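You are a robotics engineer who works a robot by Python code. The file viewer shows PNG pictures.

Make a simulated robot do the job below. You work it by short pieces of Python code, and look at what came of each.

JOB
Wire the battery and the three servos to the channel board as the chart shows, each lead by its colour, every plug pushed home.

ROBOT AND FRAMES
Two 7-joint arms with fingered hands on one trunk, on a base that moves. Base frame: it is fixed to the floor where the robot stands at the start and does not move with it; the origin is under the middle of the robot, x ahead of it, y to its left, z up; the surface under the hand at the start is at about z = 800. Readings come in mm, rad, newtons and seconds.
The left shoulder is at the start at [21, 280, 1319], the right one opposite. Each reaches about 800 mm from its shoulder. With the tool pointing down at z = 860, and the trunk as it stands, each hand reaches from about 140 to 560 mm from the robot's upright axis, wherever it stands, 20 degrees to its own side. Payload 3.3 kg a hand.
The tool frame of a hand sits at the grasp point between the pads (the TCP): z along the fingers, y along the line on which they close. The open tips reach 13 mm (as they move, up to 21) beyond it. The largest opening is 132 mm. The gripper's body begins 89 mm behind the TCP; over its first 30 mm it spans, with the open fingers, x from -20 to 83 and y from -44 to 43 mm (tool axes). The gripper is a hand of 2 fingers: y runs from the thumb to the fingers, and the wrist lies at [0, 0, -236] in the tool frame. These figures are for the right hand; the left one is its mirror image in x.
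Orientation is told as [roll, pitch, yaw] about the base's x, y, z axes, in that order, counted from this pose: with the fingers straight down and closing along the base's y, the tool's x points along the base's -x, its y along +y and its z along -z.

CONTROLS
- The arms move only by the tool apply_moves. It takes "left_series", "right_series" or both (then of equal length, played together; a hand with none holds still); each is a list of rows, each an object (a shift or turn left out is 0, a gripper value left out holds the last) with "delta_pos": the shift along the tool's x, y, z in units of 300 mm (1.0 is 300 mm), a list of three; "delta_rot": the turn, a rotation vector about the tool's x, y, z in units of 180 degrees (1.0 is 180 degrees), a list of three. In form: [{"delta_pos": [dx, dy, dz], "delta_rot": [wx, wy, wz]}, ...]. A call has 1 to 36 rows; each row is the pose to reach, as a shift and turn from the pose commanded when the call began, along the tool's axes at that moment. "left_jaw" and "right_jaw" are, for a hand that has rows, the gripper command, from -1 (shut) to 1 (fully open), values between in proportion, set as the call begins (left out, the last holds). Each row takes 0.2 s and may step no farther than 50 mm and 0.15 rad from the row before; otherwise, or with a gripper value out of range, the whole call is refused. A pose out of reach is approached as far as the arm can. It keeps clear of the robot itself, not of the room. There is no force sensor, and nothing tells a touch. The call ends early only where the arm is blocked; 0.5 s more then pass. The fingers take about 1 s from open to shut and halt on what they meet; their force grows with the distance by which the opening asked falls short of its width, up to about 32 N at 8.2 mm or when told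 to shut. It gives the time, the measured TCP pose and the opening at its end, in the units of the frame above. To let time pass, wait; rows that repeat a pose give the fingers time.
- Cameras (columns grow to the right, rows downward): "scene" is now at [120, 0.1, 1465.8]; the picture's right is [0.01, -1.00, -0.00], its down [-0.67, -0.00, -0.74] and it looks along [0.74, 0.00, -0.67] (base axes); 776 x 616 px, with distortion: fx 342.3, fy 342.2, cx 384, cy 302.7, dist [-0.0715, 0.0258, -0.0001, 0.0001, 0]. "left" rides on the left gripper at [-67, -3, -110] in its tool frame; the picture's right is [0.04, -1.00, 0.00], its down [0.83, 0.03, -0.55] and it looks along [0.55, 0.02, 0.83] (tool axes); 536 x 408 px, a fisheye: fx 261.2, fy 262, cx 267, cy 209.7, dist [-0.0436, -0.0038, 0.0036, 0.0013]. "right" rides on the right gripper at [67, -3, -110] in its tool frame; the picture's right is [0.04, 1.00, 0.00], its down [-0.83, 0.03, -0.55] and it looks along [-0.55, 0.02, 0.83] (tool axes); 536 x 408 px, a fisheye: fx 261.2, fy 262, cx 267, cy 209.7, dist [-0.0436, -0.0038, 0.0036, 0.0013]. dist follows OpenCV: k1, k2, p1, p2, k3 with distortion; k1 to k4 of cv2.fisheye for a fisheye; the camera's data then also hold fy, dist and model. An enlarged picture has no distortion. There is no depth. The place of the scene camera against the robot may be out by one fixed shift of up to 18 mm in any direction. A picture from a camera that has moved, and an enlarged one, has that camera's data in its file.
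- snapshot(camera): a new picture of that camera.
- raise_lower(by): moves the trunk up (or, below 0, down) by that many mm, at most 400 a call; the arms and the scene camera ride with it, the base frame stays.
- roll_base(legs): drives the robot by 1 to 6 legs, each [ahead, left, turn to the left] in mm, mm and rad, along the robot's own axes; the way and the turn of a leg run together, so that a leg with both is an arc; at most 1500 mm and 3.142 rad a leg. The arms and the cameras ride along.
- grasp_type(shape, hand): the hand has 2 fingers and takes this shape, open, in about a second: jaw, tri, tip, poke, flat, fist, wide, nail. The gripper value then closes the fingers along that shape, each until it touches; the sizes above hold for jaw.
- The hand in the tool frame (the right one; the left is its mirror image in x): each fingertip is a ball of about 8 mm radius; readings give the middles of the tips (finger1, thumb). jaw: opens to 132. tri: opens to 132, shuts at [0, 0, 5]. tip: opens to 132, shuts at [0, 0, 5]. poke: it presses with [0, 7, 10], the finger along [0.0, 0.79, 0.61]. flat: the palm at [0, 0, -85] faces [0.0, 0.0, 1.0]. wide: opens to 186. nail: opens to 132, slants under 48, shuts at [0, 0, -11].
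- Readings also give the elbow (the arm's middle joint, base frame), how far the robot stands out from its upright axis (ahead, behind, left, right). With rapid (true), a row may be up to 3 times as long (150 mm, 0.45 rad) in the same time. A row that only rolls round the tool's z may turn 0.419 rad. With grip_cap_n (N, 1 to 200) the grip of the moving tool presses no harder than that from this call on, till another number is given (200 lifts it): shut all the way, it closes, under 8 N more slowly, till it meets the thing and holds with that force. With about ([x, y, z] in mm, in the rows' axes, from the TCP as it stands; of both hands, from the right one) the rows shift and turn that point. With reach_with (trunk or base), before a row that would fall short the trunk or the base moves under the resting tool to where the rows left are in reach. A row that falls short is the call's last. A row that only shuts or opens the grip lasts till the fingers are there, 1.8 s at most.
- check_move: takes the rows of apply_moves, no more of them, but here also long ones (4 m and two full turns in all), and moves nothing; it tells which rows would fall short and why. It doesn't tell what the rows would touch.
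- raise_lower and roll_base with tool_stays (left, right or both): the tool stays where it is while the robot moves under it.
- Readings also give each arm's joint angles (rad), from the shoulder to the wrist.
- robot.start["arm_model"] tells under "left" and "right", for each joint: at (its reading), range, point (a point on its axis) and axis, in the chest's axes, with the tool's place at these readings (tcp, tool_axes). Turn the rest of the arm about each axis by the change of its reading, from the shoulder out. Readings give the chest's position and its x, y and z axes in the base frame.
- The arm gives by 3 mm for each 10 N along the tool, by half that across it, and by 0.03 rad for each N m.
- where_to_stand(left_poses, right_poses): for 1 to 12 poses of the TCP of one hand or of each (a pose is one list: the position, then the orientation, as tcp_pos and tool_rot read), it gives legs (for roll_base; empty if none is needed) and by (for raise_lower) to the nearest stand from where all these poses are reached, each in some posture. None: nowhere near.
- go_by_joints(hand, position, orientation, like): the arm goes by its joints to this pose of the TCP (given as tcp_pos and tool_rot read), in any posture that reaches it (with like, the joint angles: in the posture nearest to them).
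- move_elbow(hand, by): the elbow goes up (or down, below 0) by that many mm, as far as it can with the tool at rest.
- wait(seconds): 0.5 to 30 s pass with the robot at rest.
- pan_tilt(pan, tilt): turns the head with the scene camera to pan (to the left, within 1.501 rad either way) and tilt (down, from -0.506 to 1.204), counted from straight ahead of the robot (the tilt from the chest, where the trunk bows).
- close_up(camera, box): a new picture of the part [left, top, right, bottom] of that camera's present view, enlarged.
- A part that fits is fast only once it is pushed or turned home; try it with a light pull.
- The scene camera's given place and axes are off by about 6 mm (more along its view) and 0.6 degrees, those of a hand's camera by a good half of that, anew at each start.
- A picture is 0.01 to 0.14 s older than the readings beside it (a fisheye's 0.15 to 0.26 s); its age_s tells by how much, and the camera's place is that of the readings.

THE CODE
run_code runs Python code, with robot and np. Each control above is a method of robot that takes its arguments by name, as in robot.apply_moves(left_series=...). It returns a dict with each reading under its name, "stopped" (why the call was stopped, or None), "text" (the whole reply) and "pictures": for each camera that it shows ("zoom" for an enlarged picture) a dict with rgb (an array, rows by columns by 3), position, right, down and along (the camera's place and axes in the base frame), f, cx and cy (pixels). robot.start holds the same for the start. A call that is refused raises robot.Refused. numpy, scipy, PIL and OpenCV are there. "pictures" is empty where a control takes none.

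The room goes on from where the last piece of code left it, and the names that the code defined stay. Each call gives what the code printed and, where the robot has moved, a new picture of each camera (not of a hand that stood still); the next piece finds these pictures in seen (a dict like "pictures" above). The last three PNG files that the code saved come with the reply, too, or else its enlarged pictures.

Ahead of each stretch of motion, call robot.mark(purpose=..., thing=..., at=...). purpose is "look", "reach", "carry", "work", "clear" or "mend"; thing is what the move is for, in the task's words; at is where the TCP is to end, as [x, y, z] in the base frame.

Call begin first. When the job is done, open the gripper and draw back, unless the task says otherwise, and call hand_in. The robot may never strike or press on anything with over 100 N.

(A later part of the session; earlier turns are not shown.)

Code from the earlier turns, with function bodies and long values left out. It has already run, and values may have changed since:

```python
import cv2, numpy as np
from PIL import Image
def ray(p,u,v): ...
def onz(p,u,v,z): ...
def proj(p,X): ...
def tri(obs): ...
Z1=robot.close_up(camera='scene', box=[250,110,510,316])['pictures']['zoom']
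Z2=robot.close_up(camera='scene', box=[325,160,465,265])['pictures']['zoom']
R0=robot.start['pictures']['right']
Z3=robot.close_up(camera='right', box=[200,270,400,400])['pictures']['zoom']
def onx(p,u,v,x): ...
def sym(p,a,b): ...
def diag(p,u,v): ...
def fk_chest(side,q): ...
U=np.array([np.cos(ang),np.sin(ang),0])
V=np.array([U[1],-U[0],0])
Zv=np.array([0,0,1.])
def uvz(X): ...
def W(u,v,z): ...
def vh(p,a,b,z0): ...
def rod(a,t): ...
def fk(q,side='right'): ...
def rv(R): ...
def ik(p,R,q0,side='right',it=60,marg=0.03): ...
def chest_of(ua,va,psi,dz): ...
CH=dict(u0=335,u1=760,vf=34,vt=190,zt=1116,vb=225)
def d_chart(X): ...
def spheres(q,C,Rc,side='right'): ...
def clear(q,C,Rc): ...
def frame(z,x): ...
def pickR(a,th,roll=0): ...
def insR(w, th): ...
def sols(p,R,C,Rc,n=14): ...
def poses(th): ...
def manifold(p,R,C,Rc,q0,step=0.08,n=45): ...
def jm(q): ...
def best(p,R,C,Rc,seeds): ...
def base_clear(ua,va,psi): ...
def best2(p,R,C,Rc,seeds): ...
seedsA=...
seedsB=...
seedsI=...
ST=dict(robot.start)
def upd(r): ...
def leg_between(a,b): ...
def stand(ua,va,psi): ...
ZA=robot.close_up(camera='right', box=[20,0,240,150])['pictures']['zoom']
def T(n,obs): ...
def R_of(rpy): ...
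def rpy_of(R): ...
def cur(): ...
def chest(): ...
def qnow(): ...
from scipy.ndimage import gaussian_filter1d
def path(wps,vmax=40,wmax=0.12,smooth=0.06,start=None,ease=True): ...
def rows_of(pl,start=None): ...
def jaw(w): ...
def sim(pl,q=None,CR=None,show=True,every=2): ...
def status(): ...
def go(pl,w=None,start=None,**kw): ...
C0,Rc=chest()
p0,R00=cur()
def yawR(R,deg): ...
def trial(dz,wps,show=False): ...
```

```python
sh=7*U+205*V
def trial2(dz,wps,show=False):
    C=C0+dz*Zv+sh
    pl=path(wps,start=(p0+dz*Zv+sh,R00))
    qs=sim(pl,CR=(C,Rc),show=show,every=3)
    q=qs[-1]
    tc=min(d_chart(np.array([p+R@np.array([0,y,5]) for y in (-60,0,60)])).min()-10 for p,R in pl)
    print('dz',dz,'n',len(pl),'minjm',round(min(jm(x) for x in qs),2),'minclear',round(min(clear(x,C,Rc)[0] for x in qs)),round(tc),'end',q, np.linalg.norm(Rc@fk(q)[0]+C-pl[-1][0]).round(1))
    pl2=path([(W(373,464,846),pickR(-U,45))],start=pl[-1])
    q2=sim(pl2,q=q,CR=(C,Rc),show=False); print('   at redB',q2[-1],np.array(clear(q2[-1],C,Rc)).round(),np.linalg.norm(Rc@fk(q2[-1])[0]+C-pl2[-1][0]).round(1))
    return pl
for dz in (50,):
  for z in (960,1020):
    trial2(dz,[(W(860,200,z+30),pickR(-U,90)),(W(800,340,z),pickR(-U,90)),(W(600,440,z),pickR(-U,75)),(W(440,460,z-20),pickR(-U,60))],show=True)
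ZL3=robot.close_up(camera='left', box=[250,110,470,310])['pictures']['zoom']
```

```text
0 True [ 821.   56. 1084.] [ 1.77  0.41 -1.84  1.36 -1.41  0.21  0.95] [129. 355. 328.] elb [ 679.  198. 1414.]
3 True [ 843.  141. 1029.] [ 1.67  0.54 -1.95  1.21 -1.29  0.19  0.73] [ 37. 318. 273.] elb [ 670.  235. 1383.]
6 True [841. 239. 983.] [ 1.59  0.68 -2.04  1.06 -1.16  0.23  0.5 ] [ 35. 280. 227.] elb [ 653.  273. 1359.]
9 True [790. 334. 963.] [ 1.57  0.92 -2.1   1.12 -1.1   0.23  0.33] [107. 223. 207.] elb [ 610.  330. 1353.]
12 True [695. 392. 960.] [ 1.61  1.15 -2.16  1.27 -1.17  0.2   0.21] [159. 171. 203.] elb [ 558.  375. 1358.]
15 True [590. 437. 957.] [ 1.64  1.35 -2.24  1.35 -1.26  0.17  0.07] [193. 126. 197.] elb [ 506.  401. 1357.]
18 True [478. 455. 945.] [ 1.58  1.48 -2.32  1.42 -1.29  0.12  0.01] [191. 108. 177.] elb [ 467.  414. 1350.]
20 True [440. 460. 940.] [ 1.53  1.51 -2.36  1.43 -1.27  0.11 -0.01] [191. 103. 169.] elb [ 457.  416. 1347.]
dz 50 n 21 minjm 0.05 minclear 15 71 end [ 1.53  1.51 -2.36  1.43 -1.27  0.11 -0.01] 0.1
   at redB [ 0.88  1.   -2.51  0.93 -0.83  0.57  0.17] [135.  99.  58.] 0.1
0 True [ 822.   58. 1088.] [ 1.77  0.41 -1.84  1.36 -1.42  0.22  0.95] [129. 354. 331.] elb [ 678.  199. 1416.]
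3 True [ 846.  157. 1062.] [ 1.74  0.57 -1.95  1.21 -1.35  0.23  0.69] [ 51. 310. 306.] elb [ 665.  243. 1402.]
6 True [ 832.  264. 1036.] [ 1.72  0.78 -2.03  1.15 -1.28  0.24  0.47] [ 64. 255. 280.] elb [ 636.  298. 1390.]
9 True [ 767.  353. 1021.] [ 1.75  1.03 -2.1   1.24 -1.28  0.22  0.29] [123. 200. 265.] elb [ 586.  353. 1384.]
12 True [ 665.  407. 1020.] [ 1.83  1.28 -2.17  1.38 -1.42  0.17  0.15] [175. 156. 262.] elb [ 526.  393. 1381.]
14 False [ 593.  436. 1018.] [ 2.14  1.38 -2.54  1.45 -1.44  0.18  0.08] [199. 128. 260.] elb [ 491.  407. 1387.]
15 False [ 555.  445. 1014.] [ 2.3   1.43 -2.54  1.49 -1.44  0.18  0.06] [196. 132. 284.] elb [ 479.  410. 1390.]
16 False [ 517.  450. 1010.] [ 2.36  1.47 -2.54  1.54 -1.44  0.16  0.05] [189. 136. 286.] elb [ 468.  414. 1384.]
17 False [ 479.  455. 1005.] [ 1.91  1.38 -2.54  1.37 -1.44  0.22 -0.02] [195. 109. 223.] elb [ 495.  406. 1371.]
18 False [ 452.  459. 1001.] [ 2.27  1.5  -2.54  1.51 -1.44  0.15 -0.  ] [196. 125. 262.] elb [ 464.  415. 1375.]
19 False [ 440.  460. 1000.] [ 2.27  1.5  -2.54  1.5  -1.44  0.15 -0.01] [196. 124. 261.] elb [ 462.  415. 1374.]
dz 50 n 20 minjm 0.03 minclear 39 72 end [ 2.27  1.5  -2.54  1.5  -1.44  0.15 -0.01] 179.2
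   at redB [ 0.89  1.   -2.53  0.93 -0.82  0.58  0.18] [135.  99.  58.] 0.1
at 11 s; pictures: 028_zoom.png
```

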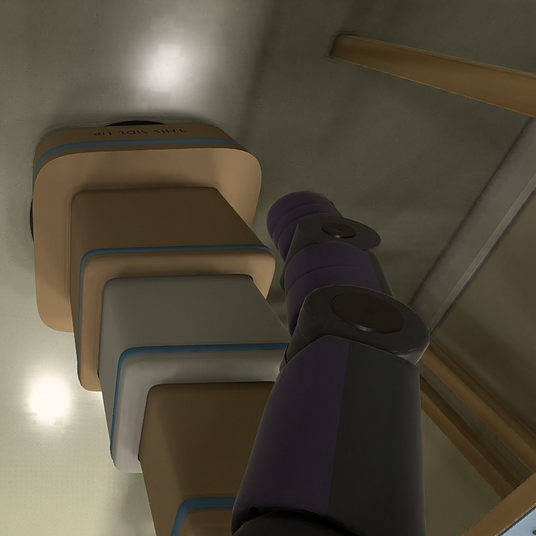

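```python
robot.mark(purpose='reach',thing='red lead',at=[float(x) for x in W(373,464,846)])
r=upd(robot.raise_lower(by=60)); status()
a=list(ST['robot x, y, heading']); b=[*W(355,-150,0)[:2],a[2]]
legs=[leg_between(a,b)]; print(legs)
r=upd(robot.roll_base(legs=legs)); status(); print(r['text']); print(uvz([*ST['robot x, y, heading'][:2],0]))
```

```text
t 12.5 tcp [ 810.62 -157.05 1099.5 ] w 132.0 q [ 1.76  0.41 -1.78  1.4  -1.46  0.19  0.98] elbow [ 670.   -8. 1423.] clear [306. 561. 347.] tips [[0.2, 74.3, 5.1], [0.7, -73.8, 4.2]]
[[-9.028017293762248, -202.8200730720732, 0.0]]
t 14.2 tcp [ 818.48   42.17 1101.3 ] w 132.0 q [ 1.76  0.4  -1.78  1.4  -1.47  0.19  0.99] elbow [ 679.  195. 1425.] clear [148. 361. 348.] tips [[0.2, 74.3, 5.1], [0.7, -73.8, 4.2]]
clock: 14.2
left_tcp_pos: [1278.0, 930.5, 1060.5]
left_tool_rot: [-0.002, 0.0, 0.659]
left_width: 132.0
left_shape: jaw
left_fingertips: [[-0.3, 74.6, 5.0], [0.3, -74.7, 5.3]]
left_joint angles: [0.852, -0.054, -0.091, 1.175, 0.075, -2.023, 1.607]
left_elbow: [1058.9, 791.1, 1209.0]
right_tcp_pos: [1507.8, 517.8, 1101.3]
right_tool_rot: [-0.002, 0.001, 0.655]
right_width: 132.0
right_shape: jaw
right_fingertips: [[0.2, 74.3, 5.1], [0.7, -73.8, 4.2]]
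right_joint angles: [1.759, 0.4, -1.782, 1.395, -1.466, 0.19, 0.986]
right_elbow: [1473.9, 313.6, 1425.4]
trunk travel left (down, up): [-660.0, 101.0]
robot x, y, heading: [1013.6, 424.0, 0.653]
stands out: [607.0, 299.0, 337.0, 436.0]
chest position: [1018.8, 430.9, 1377.9]
chest axes: [[0.7932, 0.6089, -0.0061], [-0.6089, 0.7932, -0.0014], [0.004, 0.0048, 1.0]]
head pan, tilt: [-1.45, 0.85]
[ 352.93 -148.32    0.  ]
at 14 s; pictures: scene, right, left
```

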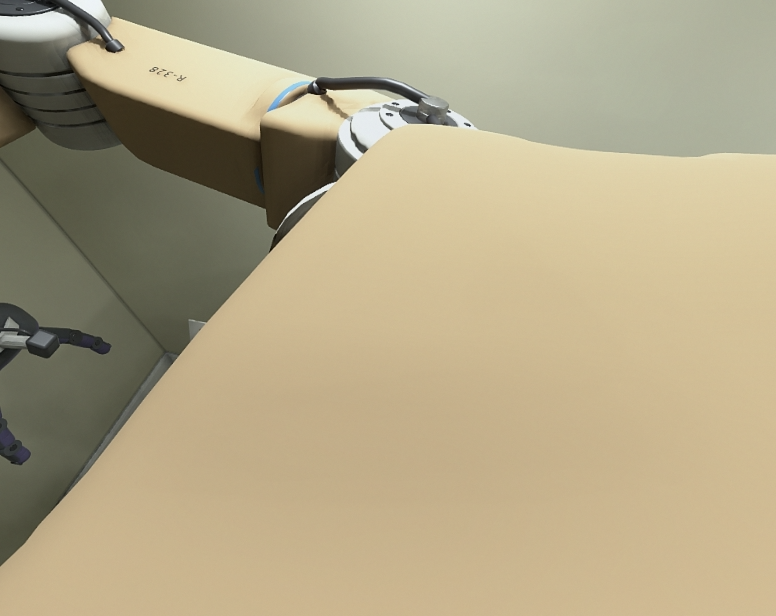

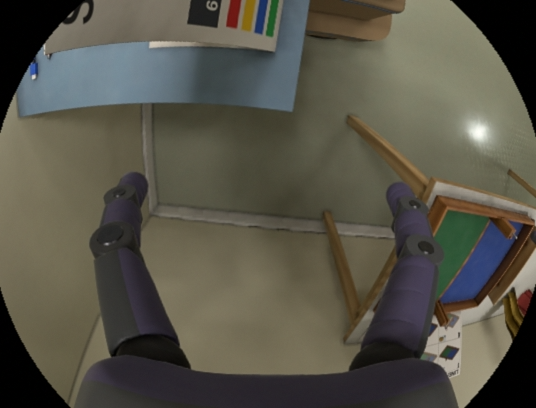

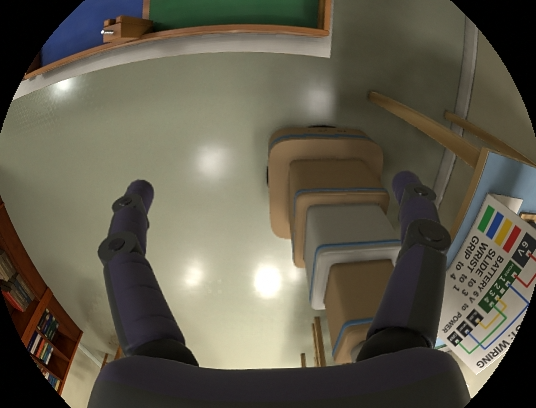

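```python
R2=seen['right']; L2=seen['left']
w1=[(W(870,200,1050),pickR(-U,90)),(W(815,340,985),pickR(-U,88)),(W(640,430,960),pickR(-U,72))]
pl1=path(w1); qs=sim(pl1)
pl2=path([(W(430,462,915),pickR(-U,52))],start=pl1[-1]); q2=sim(pl2,q=qs[-1])
pl3=path([(W(373,464,846),pickR(-U,45))],start=pl2[-1]); q3=sim(pl3,q=q2[-1])
print(min(d_chart(np.array([p+R@np.array([0,y,5]) for y in (-75,0,75)])).min()-10 for p,R in pl1))
print(robot.check_move(right_series=rows_of(pl1+pl2+pl3))['text'])
```

```text
0 True [ 822.   53. 1098.] [ 1.76  0.4  -1.82  1.35 -1.44  0.21  0.94] [139. 359. 342.] elb [ 678.  194. 1424.]
2 True [ 841.  112. 1079.] [ 1.73  0.5  -1.89  1.24 -1.39  0.21  0.78] [ 87. 333. 323.] elb [ 672.  220. 1414.]
4 True [ 861.  181. 1056.] [ 1.69  0.55 -1.98  1.03 -1.32  0.27  0.56] [ 48. 318. 300.] elb [ 668.  235. 1400.]
6 True [ 851.  248. 1028.] [ 1.64  0.65 -2.05  0.95 -1.26  0.3   0.41] [ 54. 291. 272.] elb [ 656.  262. 1384.]
8 True [824. 312. 998.] [ 1.59  0.76 -2.1   0.9  -1.19  0.33  0.28] [103. 251. 242.] elb [ 639.  291. 1369.]
10 True [774. 360. 980.] [ 1.56  0.87 -2.15  0.93 -1.18  0.35  0.18] [131. 203. 223.] elb [ 618.  318. 1361.]
12 True [708. 395. 970.] [ 1.55  1.   -2.19  1.01 -1.22  0.34  0.12] [162. 168. 211.] elb [ 592.  344. 1359.]
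14 True [650. 425. 961.] [ 1.53  1.08 -2.24  1.03 -1.24  0.35  0.04] [191. 138. 201.] elb [ 572.  360. 1355.]
15 True [640. 430. 960.] [ 1.52  1.09 -2.25  1.03 -1.24  0.35  0.03] [196. 133. 199.] elb [ 569.  362. 1354.]
0 True [630. 432. 958.] [ 1.51  1.11 -2.25  1.05 -1.25  0.35  0.03] [197. 131. 196.] elb [ 565.  365. 1353.]
2 True [570. 441. 945.] [ 1.46  1.17 -2.28  1.12 -1.24  0.32  0.02] [195. 122. 179.] elb [ 546.  376. 1347.]
4 True [500. 451. 930.] [ 1.36  1.23 -2.32  1.17 -1.21  0.31  0.02] [192. 112. 158.] elb [ 529.  384. 1336.]
6 True [440. 460. 917.] [ 1.24  1.24 -2.36  1.17 -1.14  0.33  0.01] [187. 103. 139.] elb [ 519.  386. 1323.]
7 True [430. 462. 915.] [ 1.21  1.23 -2.37  1.16 -1.13  0.34  0.01] [185. 101. 136.] elb [ 518.  386. 1320.]
0 True [424. 462. 908.] [ 1.17  1.21 -2.37  1.14 -1.1   0.36  0.02] [183. 101. 128.] elb [ 521.  383. 1314.]
2 True [392. 463. 869.] [ 0.92  1.06 -2.39  0.96 -0.95  0.49  0.07] [154. 100.  84.] elb [ 529.  362. 1268.]
4 True [373. 464. 846.] [ 0.77  0.96 -2.41  0.79 -0.88  0.6   0.1 ] [126.  99.  58.] elb [ 527.  344. 1233.]
76.19687963613217
every row is in reach
right fingertips at the last pose, as now bent (base frame): [[1321.0, -21.0, 843.0], [1401.0, -145.0, 843.0]]
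at 14 s; pictures: scene
```

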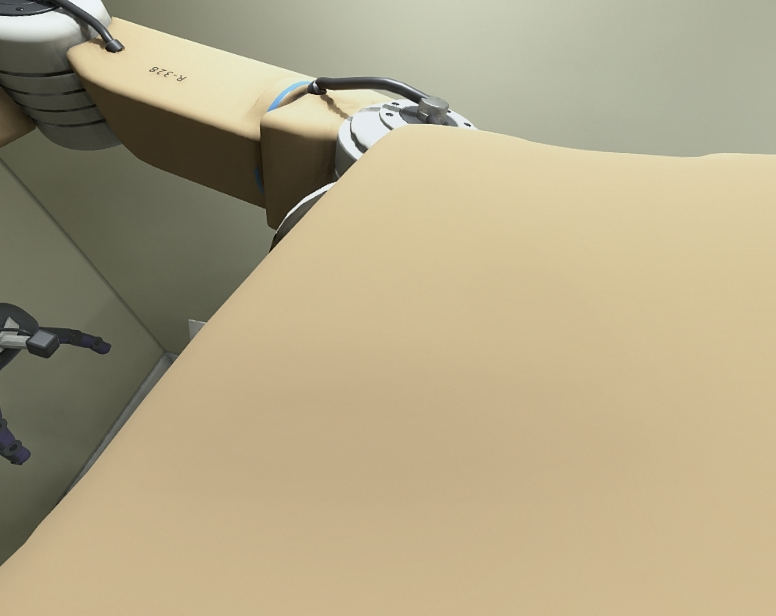

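```python
robot.mark(purpose='reach',thing='red lead',at=[float(x) for x in W(373,464,846)])
r=go(pl1,w=26)
```

```text
t 18.6 tcp [638.52 433.13 960.7 ] w 26.0 q [ 1.56  1.13 -2.25  1.09 -1.26  0.32  0.04] elbow [ 561.  369. 1359.] clear [197. 131. 201.] tips [[0.0, 22.2, 4.6], [-0.1, -21.4, 4.5]]
at 19 s; pictures: scene, right
```

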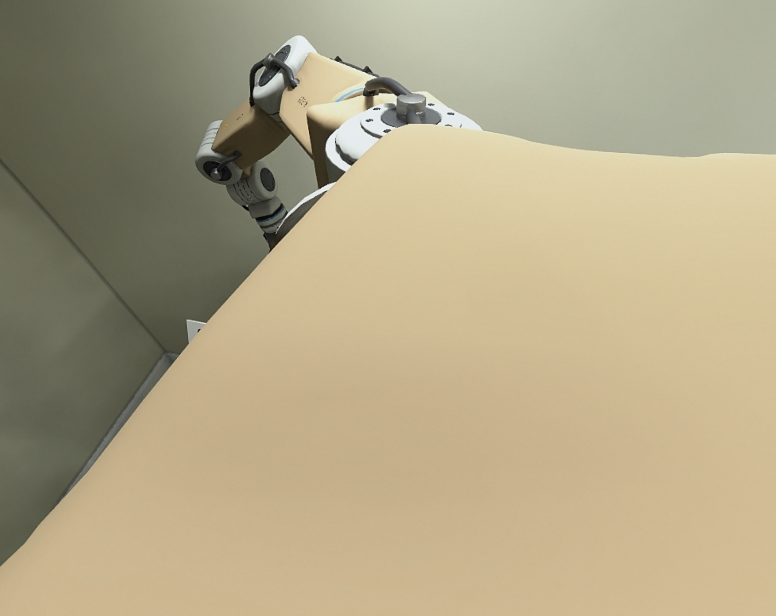

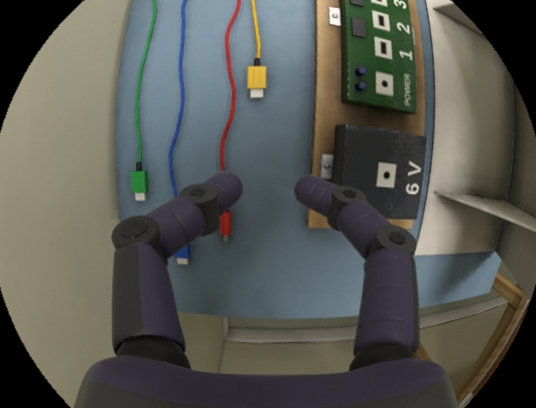

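```python
def zoom(cx,cy,half=45,cam='right'):
    b=[int(max(0,cx-half)),int(max(0,cy-half)),int(min(536,cx+half)),int(min(408,cy+half))]
    return robot.close_up(camera=cam,box=b)['pictures']['zoom']
def zoomat(X,half=45):
    c=proj(seen['right'],X)[0]; return zoom(c[0],c[1],half)
RA=seen['right']; poseA=cur()
A_ch=zoom(378,55,55); A_bat=zoom(385,175,45); A_y=zoom(257,80,45)
print({k:v for k,v in A_ch.items() if k!='rgb'}, A_ch['rgb'].shape)
def toolpt(p,u,v,pose,x=0):
    o,d=ray(p,u,v); o=pose[1].T@(o-pose[0]); d=pose[1].T@d; return o+d*(x-o[0])/d[0]
for uv_ in [(226,189),(198,196),(135,236),(150,355),(312,192),(346,198),(393,243),(385,355)]: print(toolpt(RA,*uv_,poseA,0),toolpt(RA,*uv_,poseA,9))
```

```text
{'position': array([1546.8,   75.8, 1086.5]), 'right': array([-0.57,  0.82,  0.01]), 'down': array([0.79, 0.55, 0.27]), 'along': array([ 0.21,  0.17, -0.96]), 'f': 520.3, 'cx': -90.1, 'cy': 749.5, 'age_s': 0.23} (536, 536, 3)
[  0.   -19.36   5.11] [  9.   -16.83 -10.94]
[  0.   -32.5   -2.59] [  9.   -28.16 -17.57]
[  0.   -53.4  -35.81] [  9.   -46.17 -46.21]
[  0.   -30.2  -85.82] [  9.   -26.17 -89.32]
[ 0.   25.02  5.08] [  9.    21.43 -10.96]
[ 0.   42.52  0.48] [  9.    36.51 -14.93]
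[  0.    55.41 -35.26] [  9.    47.62 -45.74]
[  0.    34.99 -84.95] [  9.    30.02 -88.57]
at 19 s; pictures: 036_zoom.png, 037_zoom.png, 038_zoom.png
```

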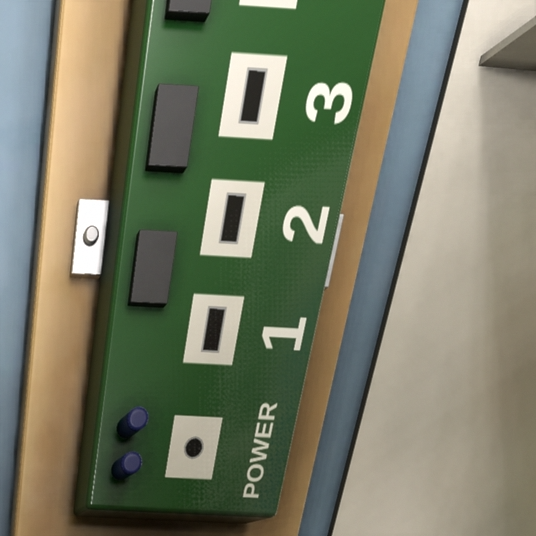

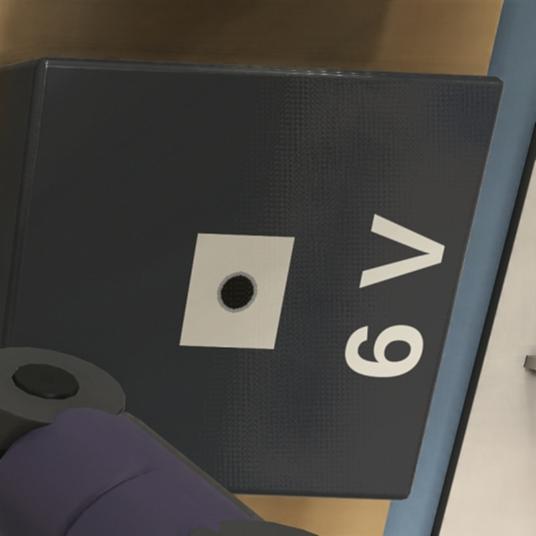

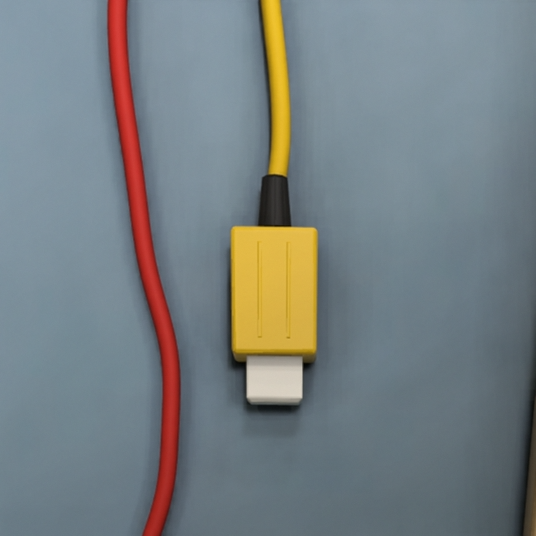

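```python
A_g=zoom(140,180,45); A_b=zoom(200,230,50)
pl2=path([(W(420,458,915),pickR(-U,52))])
r=go(pl2)
RB=seen_now=r['pictures']['right']; poseB=cur()
```

```text
t 20.5 tcp [420.49 456.92 915.1 ] w 26.0 q [ 1.16  1.31 -2.23  1.24 -1.19  0.24  0.01] elbow [ 499.  396. 1324.] clear [186. 106. 137.] tips [[0.0, 22.2, 4.6], [-0.1, -21.4, 4.5]]
Traceback (most recent call last):
  File "code26", line 5, in <module>
    RB=seen_now=r['pictures']['right']; poseB=cur()
                ~~~~~~~~~~~~~^^^^^^^^^
KeyError: 'right'
at 21 s; pictures: scene, right, 039_zoom.png, 040_zoom.png
```

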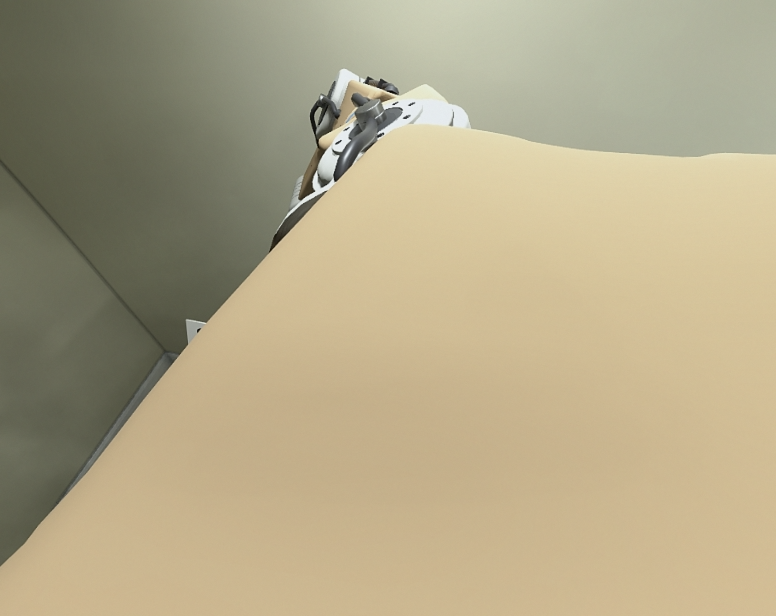

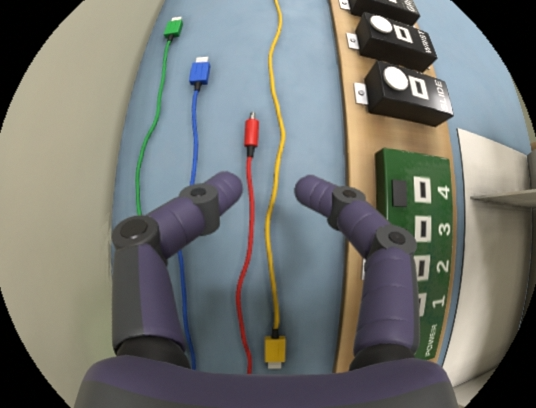

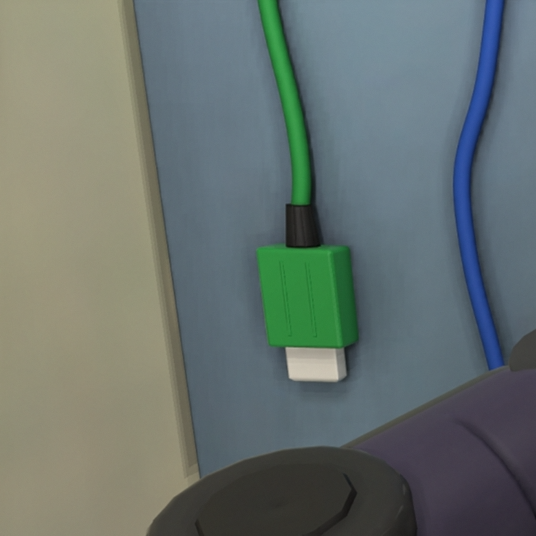

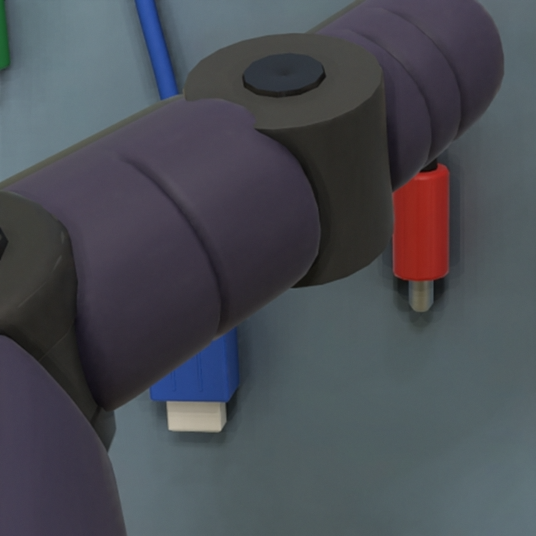

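```python
RB=seen['right']; poseB=cur()
B_r=zoom(255,135,45); B_ch=zoom(420,245,70); B_y=zoom(275,345,45)
```

```text
at 21 s; pictures: 043_zoom.png, 044_zoom.png, 045_zoom.png
```

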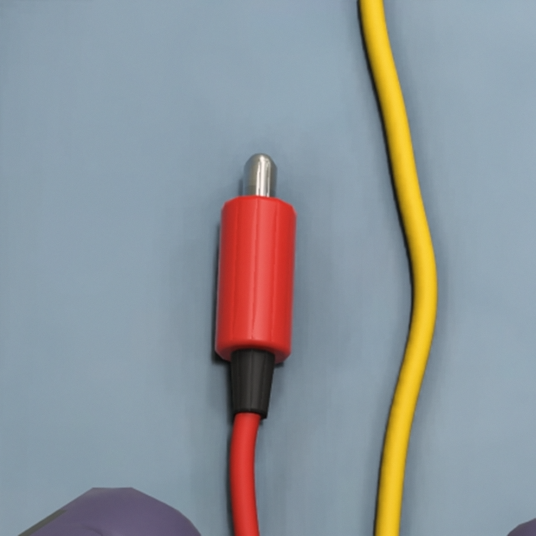

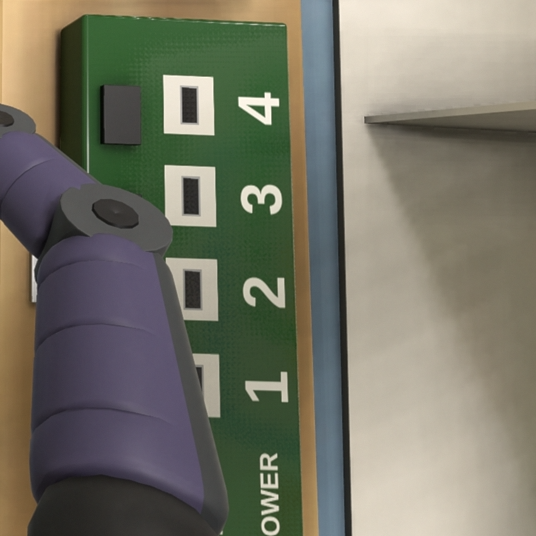

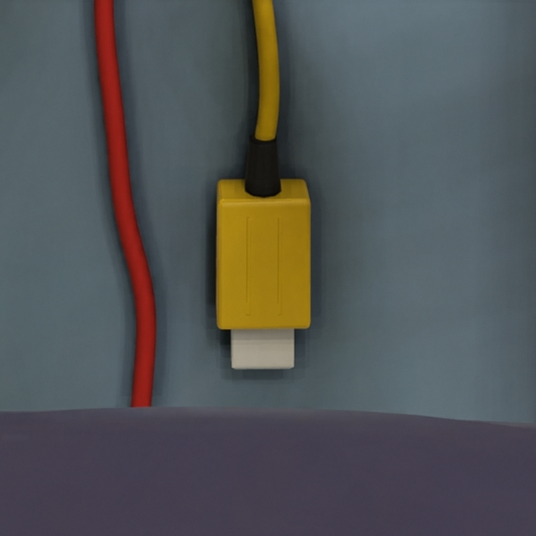

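```python
B_s=zoom(400,60,60); B_b=zoom(188,50,50)
```

```text
at 21 s; pictures: 046_zoom.png, 047_zoom.png
```

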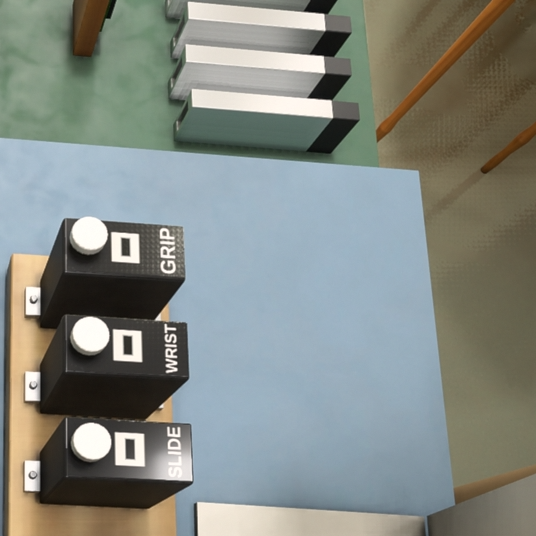

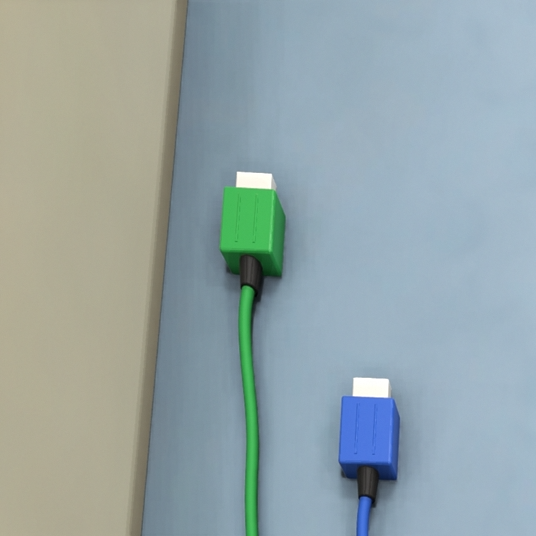

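```python
from scipy.ndimage import map_coordinates
from scipy.optimize import least_squares
def gray(p): return p['rgb'].astype(float).mean(2)
def edge_line(img,a,b,w=4,lo=0.15,hi=0.85,sign=0):
    a=np.array(a,float);b=np.array(b,float); d=(b-a)/np.linalg.norm(b-a); n=np.array([-d[1],d[0]]); pts=[]
    s=np.arange(-w,w+.01,0.25)
    for t in np.linspace(lo,hi,15):
        c=a+(b-a)*t; xy=c[None]+s[:,None]*n
        v=gaussian_filter1d(map_coordinates(img,[xy[:,1],xy[:,0]],order=1,mode='nearest'),3); g=np.gradient(v)
        g=np.abs(g) if sign==0 else np.maximum(g*sign,0)
        k=g.argmax(); m=(g>0.5*g[k])&(np.abs(s-s[k])<2.5)
        if g[k]>0: pts.append(c+n*(s[m]@g[m]/g[m].sum()))
    vx,vy,x0,y0=cv2.fitLine(np.array(pts,np.float32),cv2.DIST_HUBER,0,0.01,0.01).ravel()
    return np.cross([x0,y0,1],[x0+vx,y0+vy,1])
def quad(p,c,w=4,img=None):
    img=gray(p) if img is None else img; c=np.array(c,float)
    for it in range(2):
        L=[edge_line(img,c[i],c[(i+1)%4],w if it==0 else 2.5) for i in range(4)]
        c=np.array([np.cross(L[i-1],L[i]) for i in range(4)]); c=c[:,:2]/c[:,2:]
    return c
def qc(c):
    h=np.c_[c,np.ones(4)]; x=np.cross(np.cross(h[0],h[2]),np.cross(h[1],h[3])); return x[:2]/x[2]
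# corners ordered: (-u,+v),(-u,-v),(+u,-v),(+u,+v)
OBS=[]  # (name, picture, pose, corners)
OBS.append(('c3',A_ch,poseA,quad(A_ch,[(232,53),(287,55),(273,139),(219,136)])))
OBS.append(('c2',A_ch,poseA,quad(A_ch,[(211,180),(265,182),(252,258),(200,256)])))
OBS.append(('c1',A_ch,poseA,quad(A_ch,[(193,294),(244,296),(233,364),(183,363)])))
OBS.append(('pw',A_ch,poseA,quad(A_ch,[(174,416),(222,417),(211,478),(165,477)])))
OBS.append(('bat',A_bat,poseA,quad(A_bat,[(198,234),(295,237),(274,349),(179,346)])))
OBS.append(('c4',B_ch,poseB,quad(B_ch,[(164,75),(213,77),(214,135),(164,133)])))
OBS.append(('c3',B_ch,poseB,quad(B_ch,[(165,166),(215,168),(217,227),(166,226)])))
OBS.append(('sl',B_s,poseB,quad(B_s,[(115,432),(144,433),(145,466),(115,466)],3)))
OBS.append(('wr',B_s,poseB,quad(B_s,[(113,331),(141,332),(142,362),(113,361)],3)))
OBS.append(('gr',B_s,poseB,quad(B_s,[(112,234),(139,235),(139,263),(112,262)],3)))
for o in OBS: print(o[0],o[3].round(1).tolist())
for i in range(4): T('c3',[(A_ch,*OBS[0][3][i]),(B_ch,*OBS[6][3][i])])
for a,b in [((232,228),(218,200)),((318,228),(310,200)),((232,353),(218,327)),((317,353),(311,327)),((247,399),(232,368)),((302,399),(294,368))]: T('yelA',[(A_y,*a),(B_y,*b)])
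for pic,ps in ((RA,poseA),(RB,poseB),(R0,(np.array(robot.start['right_tcp_pos']),R_of(robot.start['right_tool_rot'])))):
    np.set_printoptions(precision=4); print(ps[1].T@(pic['position']-ps[0]),ps[1].T@pic['along'],ps[1].T@pic['right']); np.set_printoptions(precision=2)
F_l=zoom(222,190,35); F_r=zoom(316,192,35)
```

```text
c3 [[231.0, 51.8], [287.0, 55.5], [272.0, 139.2], [217.8, 135.8]]
c2 [[211.1, 178.6], [264.4, 181.6], [250.8, 257.4], [199.2, 254.5]]
c1 [[193.2, 293.1], [244.0, 296.0], [231.6, 364.8], [182.4, 362.2]]
pw [[174.1, 414.6], [222.3, 417.0], [211.1, 479.0], [164.4, 476.9]]
bat [[197.5, 232.8], [294.4, 236.8], [273.3, 348.6], [178.8, 345.1]]
c4 [[162.9, 74.4], [212.7, 76.5], [214.1, 135.0], [163.4, 133.0]]
c3 [[163.8, 164.5], [214.6, 166.4], [216.0, 226.5], [164.9, 224.8]]
sl [[114.3, 431.7], [143.5, 433.1], [144.4, 466.2], [114.8, 464.7]]
wr [[112.4, 328.8], [140.9, 330.5], [141.8, 361.8], [112.9, 360.1]]
gr [[110.6, 231.5], [138.5, 233.5], [139.1, 263.0], [111.1, 261.1]]
c3 [421.04 325.   846.94] [0.4 0.4]
c3 [421.1  305.16 846.91] [0.3 0.3]
c3 [443.9  305.15 846.7 ] [0.3 0.3]
c3 [443.86 325.05 846.82] [0.4 0.4]
yelA [534.97 451.48 821.49] [0.9 0.9]
yelA [534.36 433.06 821.97] [0.8 0.8]
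yelA [559.31 450.92 821.14] [1.1 1.1]
yelA [558.68 432.32 821.6 ] [1. 1.]
yelA [568.21 447.68 818.98] [1. 1.]
yelA [567.78 435.3  819.32] [1. 1.]
[  65.2064   -1.0309 -111.1796] [-0.5524  0.023   0.8333] [ 0.0398  0.9993 -0.0013]
[  66.3361   -0.8747 -109.3653] [-0.5538  0.0223  0.8323] [0.042  0.9991 0.0012]
[  67.0274   -0.8509 -108.7979] [-0.5542  0.0222  0.8321] [ 0.0392  0.9992 -0.0007]
at 21 s; pictures: 048_zoom.png, 049_zoom.png
```

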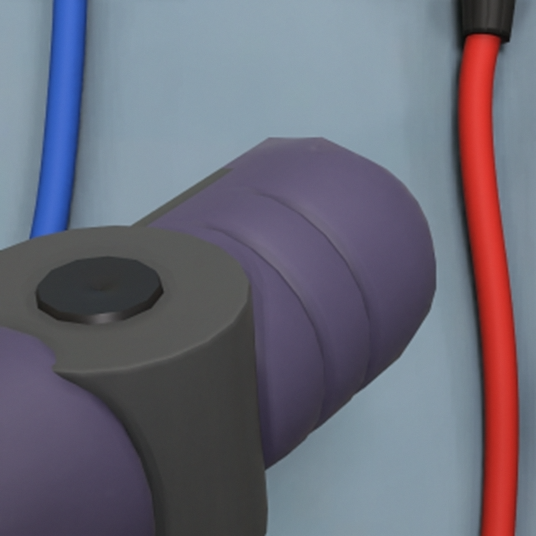

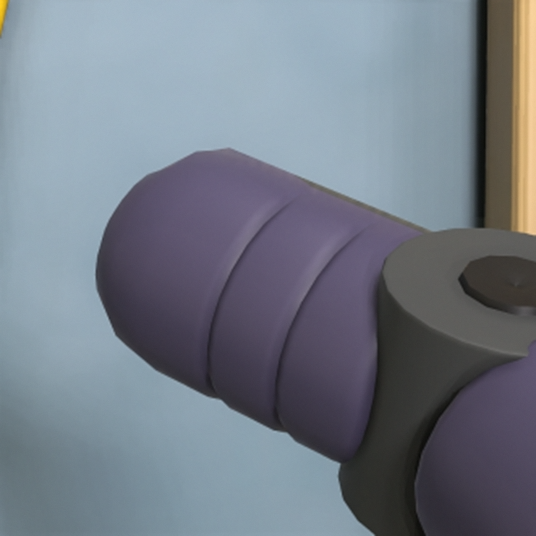

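```python
T('table FL R1,R2',[(ZA,424,456),(R2,293.5,110.5)])
T('chart FL R1,R2',[(ZA,366,357),(R2,276,52)])
T('table FL R2,RA',[(R2,293.5,110.5),(RA,501,253)])
T('table FL R1,RA',[(ZA,424,456),(RA,501,253)])
T('table FL L2,R2',[(L2,481,148),(R2,293.5,110.5)])
T('table FL L2,R1',[(L2,481,148),(ZA,424,456)])
T('table FR B,scene',[(B_s,419,171),(Z1,289,590)])
T('gr B,scene',[(B_s,*qc(OBS[9][3])),(Z2,432,416)])
T('gr B,R0',[(B_s,*qc(OBS[9][3])),(Z3,270,296)])
T('c3 B,scene',[(B_ch,*qc(OBS[6][3])),(Z2,207,269)])
T('bat A,scene',[(A_bat,*qc(OBS[4][3])),(Z2,76,153)])
T('blueA A,R2',[(A_b,197,372),(R2,34,71)])
for o in OBS[:4]+OBS[5:7]:
    X=np.array([uvz(onz(o[1],*c,847)) for c in o[3]]); print(o[0],X.mean(0),np.linalg.norm(X-np.roll(X,-1,0),axis=1))
Image.fromarray(cv2.resize(R2['rgb'][0:140,200:340],None,fx=5,fy=5,interpolation=cv2.INTER_CUBIC)).save('r2.png')
print(robot.wait.__doc__)
s=robot.snapshot(camera='right'); print(s.keys(), s['text']); print(s['pictures']['right']['position']-RB['position'])
```

```text
table FL R1,R2 [827.38   1.52 827.53] [0.5 0.5]
chart FL R1,R2 [741.57  38.88 832.46] [0.2 0.2]
table FL R2,RA [794.64  -7.78 810.38] [35.8 35.8]
table FL R1,RA [792.48  -4.65 819.87] [36.5 36.5]
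table FL L2,R2 [833.41  -1.44 799.89] [1.3 1.3]
table FL L2,R1 [834.52  17.34 787.86] [4.1 4.1]
table FR B,scene [  2.7    8.54 830.84] [7.3 7.3]
gr B,scene [184.43 323.88 882.52] [5.2 5.2]
gr B,R0 [161.06 315.5  870.14] [2. 2.]
c3 B,scene [440.06 318.6  868.36] [12.1 12.1]
bat A,scene [639.89 318.15 883.04] [10.2 10.2]
blueA A,R2 [736.12 521.65 826.99] [1.2 1.2]
c3 [432.82 315.54 847.  ] [19.89 22.92 19.91 22.89]
c2 [467.96 315.71 847.  ] [19.92 22.91 19.87 22.89]
c1 [503.09 315.89 847.  ] [19.92 22.89 19.88 22.92]
pw [544.37 316.1  847.  ] [19.91 22.96 19.88 22.97]
c4 [397.44 314.47 847.  ] [19.64 22.85 19.8  22.88]
c3 [432.38 314.79 847.  ] [19.73 22.8  19.68 22.83]
None
dict_keys(['stopped', 'text', 'taken', 'pictures']) taken
[0. 0. 0.]
at 21 s; pictures: r2.png
```

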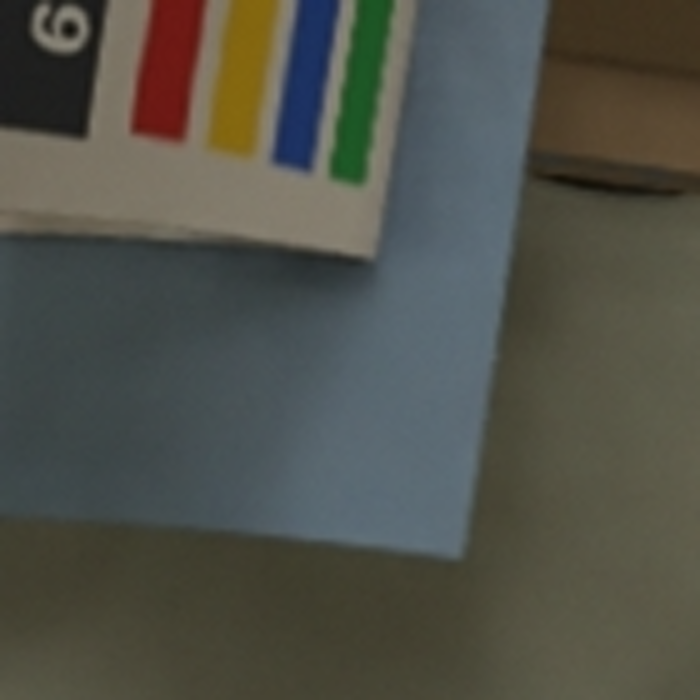

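```python
T('table FL R2,RA',[(R2,292.3,111.1),(RA,490,296)])
T('table FL R1,RA',[(ZA,424,456),(RA,490,296)])
T('table FL R1,R2',[(ZA,424,456),(R2,292.3,111.1)])
T('chart FL R1,R2',[(ZA,366,357),(R2,274.8,51.6)])
def sphere_fit(p,pts):
    D=np.array([ray(p,*x)[1] for x in pts]); c=np.linalg.lstsq(D,np.ones(len(D)),rcond=None)[0]; ca=1/np.linalg.norm(c); return c*ca,np.sqrt(1-ca*ca)
def ball_edge(p,c,r,a0,a1):
    img=p['rgb'].astype(float); g=img[...,1]; out=[]
    for a in np.radians(np.linspace(a0,a1,25)):
        s=np.arange(r-22,r+22,0.25); xy=np.array(c)[None]+s[:,None]*[np.cos(a),np.sin(a)]
        v=gaussian_filter1d(map_coordinates(g,[xy[:,1],xy[:,0]],order=1),4); out.append(xy[np.abs(np.gradient(v)).argmax()])
    return out
for p,c,a0,a1,tip in ((F_l,(318,258),-105,50,[-0.1,-21.4,4.5]),(F_r,(220,272),125,280,[0,22.2,4.6])):
    d,sa=sphere_fit(p,ball_edge(p,c,120,a0,a1)); o=poseB[1].T@(p['position']-poseB[0]); d=poseB[1].T@d
    dist=np.linalg.norm(np.array(tip)-o); print(p['f'],'radius',sa*dist,'centre at same range',o+d*dist,'given',tip)
Image.fromarray(cv2.resize(RA['rgb'][220:340,416:536],None,fx=6,fy=6,interpolation=cv2.INTER_CUBIC)).save('ra.png')
```

```text
table FL R2,RA [831.71   5.22 830.11] [4.4 4.4]
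table FL R1,RA [832.55   3.52 827.66] [4.8 4.8]
table FL R1,R2 [828.63   2.88 824.65] [0. 0.]
chart FL R1,R2 [741.32  40.54 829.7 ] [0.4 0.4]
1882.6 radius 8.92134532231344 centre at same range [  1.45 -19.36   5.73] given [-0.1, -21.4, 4.5]
1868.9 radius 8.24904619104191 centre at same range [ 2.18 23.94  5.48] given [0, 22.2, 4.6]
at 21 s; pictures: ra.png
```

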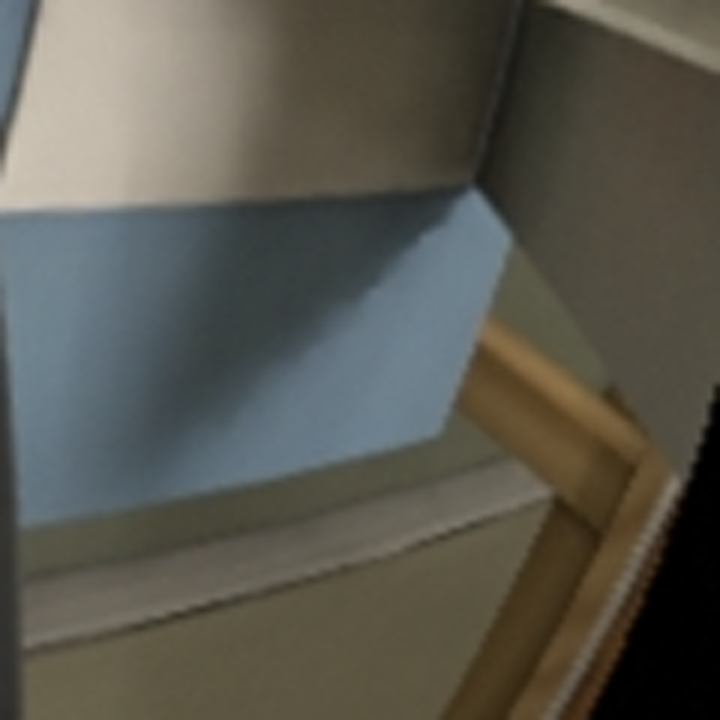

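```python
ZT=812
def pz(p,u,v,z): return uvz(onz(p,u,v,z))
print('redB tip',pz(B_r,260,153,ZT+5.5),'body front',pz(B_r,259,203,ZT+5.5),'body rear',pz(B_r,253,352,ZT+5.5),'edges',pz(B_r,219,280,ZT+5.5),pz(B_r,294,280,ZT+5.5),'yellow cable',pz(B_r,424,280,ZT+2),pz(B_r,417,340,ZT+2))
print('redA',pz(A_b,421,311,ZT+5.5),pz(A_b,421,275,ZT+5.5),pz(A_b,421,172,ZT+5.5))
print('greenA',[pz(A_g,*c,ZT+10) for c in [(258,247),(334,247),(340,347),(267,347)]])
print('blueA',[pz(A_b,*c,ZT+10) for c in [(152,401),(226,401)]])
print('greenB',[pz(B_b,*c,ZT+10) for c in [(224,188),(275,189),(272,252),(220,251)]])
print('blueB',[pz(B_b,*c,ZT+10) for c in [(342,397),(392,398),(392,464),(340,463)]])
print('back edge',pz(B_b,189,0,ZT),pz(B_b,141,535,ZT),pz(A_g,135,0,ZT),pz(A_g,200,470,ZT))
print('front edge',pz(B_s,419,171,ZT),pz(B_s,455,500,ZT),'chart foot',pz(B_s,196,503,ZT),pz(B_s,427,516,ZT), 'FL',pz(RA,490,292,ZT))
for z in (860,865):
    for o in OBS[7:]+OBS[4:5]:
        X=np.array([uvz(onz(o[1],*c,z if o[0]!='bat' else z-12)) for c in o[3]]); print(o[0],X.mean(0),np.linalg.norm(X-np.roll(X,-1,0),axis=1))
```

```text
redB tip [325.94 469.08 817.5 ] body front [334.77 468.92 817.5 ] body rear [360.79 468.97 817.5 ] edges [348.55 475.18 817.5 ] [348.01 462.5  817.5 ] yellow cable [345.68 440.16 814.  ] [356.35 441.08 814.  ]
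redA [724.75 472.41 817.5 ] [715.71 472.34 817.5 ] [690.7  472.16 817.5 ]
greenA [array([645.48, 582.55, 822.  ]), array([644.86, 564.08, 822.  ]), array([669.87, 565.17, 822.  ]), array([670.47, 583.37, 822.  ])]
blueA [array([747.53, 535.05, 822.  ]), array([747.03, 517.73, 822.  ])]
greenB [array([188.5 , 583.31, 822.  ]), array([187.76, 565.04, 822.  ]), array([212.55, 564.42, 822.  ]), array([213.25, 582.88, 822.  ])]
blueB [array([266.58, 536.14, 822.  ]), array([266.03, 518.55, 822.  ]), array([290.65, 517.23, 822.  ]), array([291.18, 535.36, 822.  ])]
back edge [ 98.51 608.33 812.  ] [315.39 608.29 812.  ] [588.93 610.12 812.  ] [707.18 610.93 812.  ]
front edge [-36.24 -21.07 812.  ] [293.51 -14.45 812.  ] chart foot [306.71 216.   812.  ] [309.08  12.76 812.  ] FL [841.4  -16.77 812.  ]
sl [297.79 310.76 860.  ] [20.19 23.65 20.24 23.56]
wr [221.39 309.98 860.  ] [20.36 23.81 20.39 23.82]
gr [144.4  309.26 860.  ] [20.48 23.94 20.44 23.97]
bat [637.99 309.54 848.  ] [20.98 24.25 21.03 24.29]
sl [301.6 314.8 865. ] [19.64 23.   19.69 22.92]
wr [227.3  314.05 865.  ] [19.8  23.16 19.83 23.16]
gr [152.43 313.35 865.  ] [19.92 23.28 19.88 23.31]
bat [637.41 312.15 853.  ] [20.54 23.74 20.59 23.78]
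at 21 s; pictures: none, as the robot has not moved
```

```python
P=dict(redB=(350,469,820),redA=(701,472,820),yelA=(545,442,820),yelB=(85,455,820),blueB=(280,527,820),blueA=(733,526,820),greenB=(202,574,820),greenA=(656,574,820),
       bat=(637,315,858),pw=(544.4,316,846),c1=(503,316,846),c3=(432.6,315.3,846),c4=(397.4,315,846),sl=(301.6,315,865),wr=(227,314.5,865),gr=(153,314,865))
CH.update(u0=305,u1=750,vf=15,vt=187,zt=1112); WALL=618
def clear(q,C,Rc):
    S=spheres(q,C,Rc); Q=uvz(S[:,:3])
    return (d_chart(S[:,:3])-S[:,3]).min(),(WALL-Q[:,1]-S[:,3]).min(),(Q[:,2]-ZT-S[:,3]).min()
Cn,Rc=chest()
for ddz in (30,0,-30,-60,-90):
   for th in (40,46):
    C=Cn+ddz*Zv; D=poses(th)
    f=lambda ks,sd:np.array([max(-1,best2(*D[k],C,Rc,sd)[0]) for k in ks])
    print(ddz,th,f(('yelA','redA','blueA','greenA'),seedsA),f(('yelB','redB','blueB','greenB'),seedsB),f(('bat','pw','c1','c4','sl','wr','gr'),seedsI))
```

```text
30 40 [-1 -1 -1 -1] [ 0.37 -1.   -1.   -1.  ] [0.63 0.92 1.03 1.03 0.8  0.53 0.32]
30 46 [ 0.36 -1.   -1.   -1.  ] [ 0.59  0.12 -1.   -1.  ] [-1.    0.7   0.82  0.94  0.71  0.46  0.29]
0 40 [ 0.25  0.23 -1.   -1.  ] [ 0.71 -1.   -1.   -1.  ] [0.76 1.   1.12 1.01 0.8  0.51 0.25]
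0 46 [ 0.27  0.46 -1.   -1.  ] [ 0.85  0.47  0.2  -1.  ] [0.59 0.89 0.98 1.01 0.71 0.42 0.36]
-30 40 [ 0.17  0.43 -1.   -1.  ] [ 0.75  0.33  0.12 -1.  ] [0.75 0.98 1.06 1.   0.77 0.5  0.23]
-30 46 [ 0.19  0.33 -1.   -1.  ] [0.83 0.44 0.48 0.46] [0.69 0.97 1.01 1.01 0.7  0.41 0.2 ]
-60 40 [ 0.09  0.31  0.26 -1.  ] [0.7  0.31 0.41 0.44] [0.68 0.9  0.92 0.93 0.75 0.46 0.2 ]
-60 46 [0.09 0.22 0.46 0.4 ] [0.75 0.4  0.55 0.66] [0.67 0.86 0.9  0.91 0.68 0.36 0.11]
-90 40 [0.03 0.19 0.46 0.41] [0.6  0.27 0.42 0.49] [0.6  0.75 0.77 0.78 0.74 0.42 0.17]
-90 46 [-1.    0.13  0.37  0.35] [0.64 0.33 0.51 0.59] [0.61 0.71 0.74 0.75 0.65 0.32 0.06]
at 21 s; pictures: none, as the robot has not moved
```

```python
robot.mark(purpose='reach',thing='red lead',at=[float(x) for x in W(350,469,822)])
r=upd(robot.raise_lower(by=-30)); status()
pl=path([(W(372,469,856),pickR(-U,42))],vmax=25)
sim(pl); print(robot.check_move(right_series=rows_of(pl))['text'])
RC=robot.snapshot(camera='right')['pictures']['right']; poseC=cur()
def zoomat(X,half=45):
    c=proj(robot.snapshot(camera='right')['pictures']['right'],X)[0]; return zoom(c[0],c[1],half)
C_r=zoomat(W(350,469,817)); C_ch=zoomat(W(425,315,846),60); C_s=zoomat(W(290,315,865),50)
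```

```text
t 21.5 tcp [419.7  455.93 885.3 ] w 26.0 q [ 0.67  1.34 -1.52  1.17 -1.39  0.07 -0.11] elbow [ 478.  399. 1275.] clear [149. 109. 135.] tips [[0.0, 22.2, 4.6], [-0.1, -21.4, 4.5]]
0 True [415. 457. 882.] [ 0.67  1.3  -1.53  1.11 -1.4   0.07 -0.13] [146. 109. 130.] elb [ 482.  397. 1264.]
2 True [388. 465. 866.] [ 0.63  1.16 -1.61  0.86 -1.4   0.12 -0.24] [128. 101. 106.] elb [ 496.  379. 1231.]
4 True [372. 469. 856.] [ 0.6   1.05 -1.68  0.65 -1.4   0.19 -0.33] [108.  97.  92.] elb [ 507.  360. 1204.]
every row is in reach
right fingertips at the last pose, as now bent (base frame): [[1352.0, -69.0, 853.0], [1375.0, -104.0, 852.0]]
at 22 s; pictures: scene, right, left, 055_zoom.png, 057_zoom.png, 059_zoom.png
```

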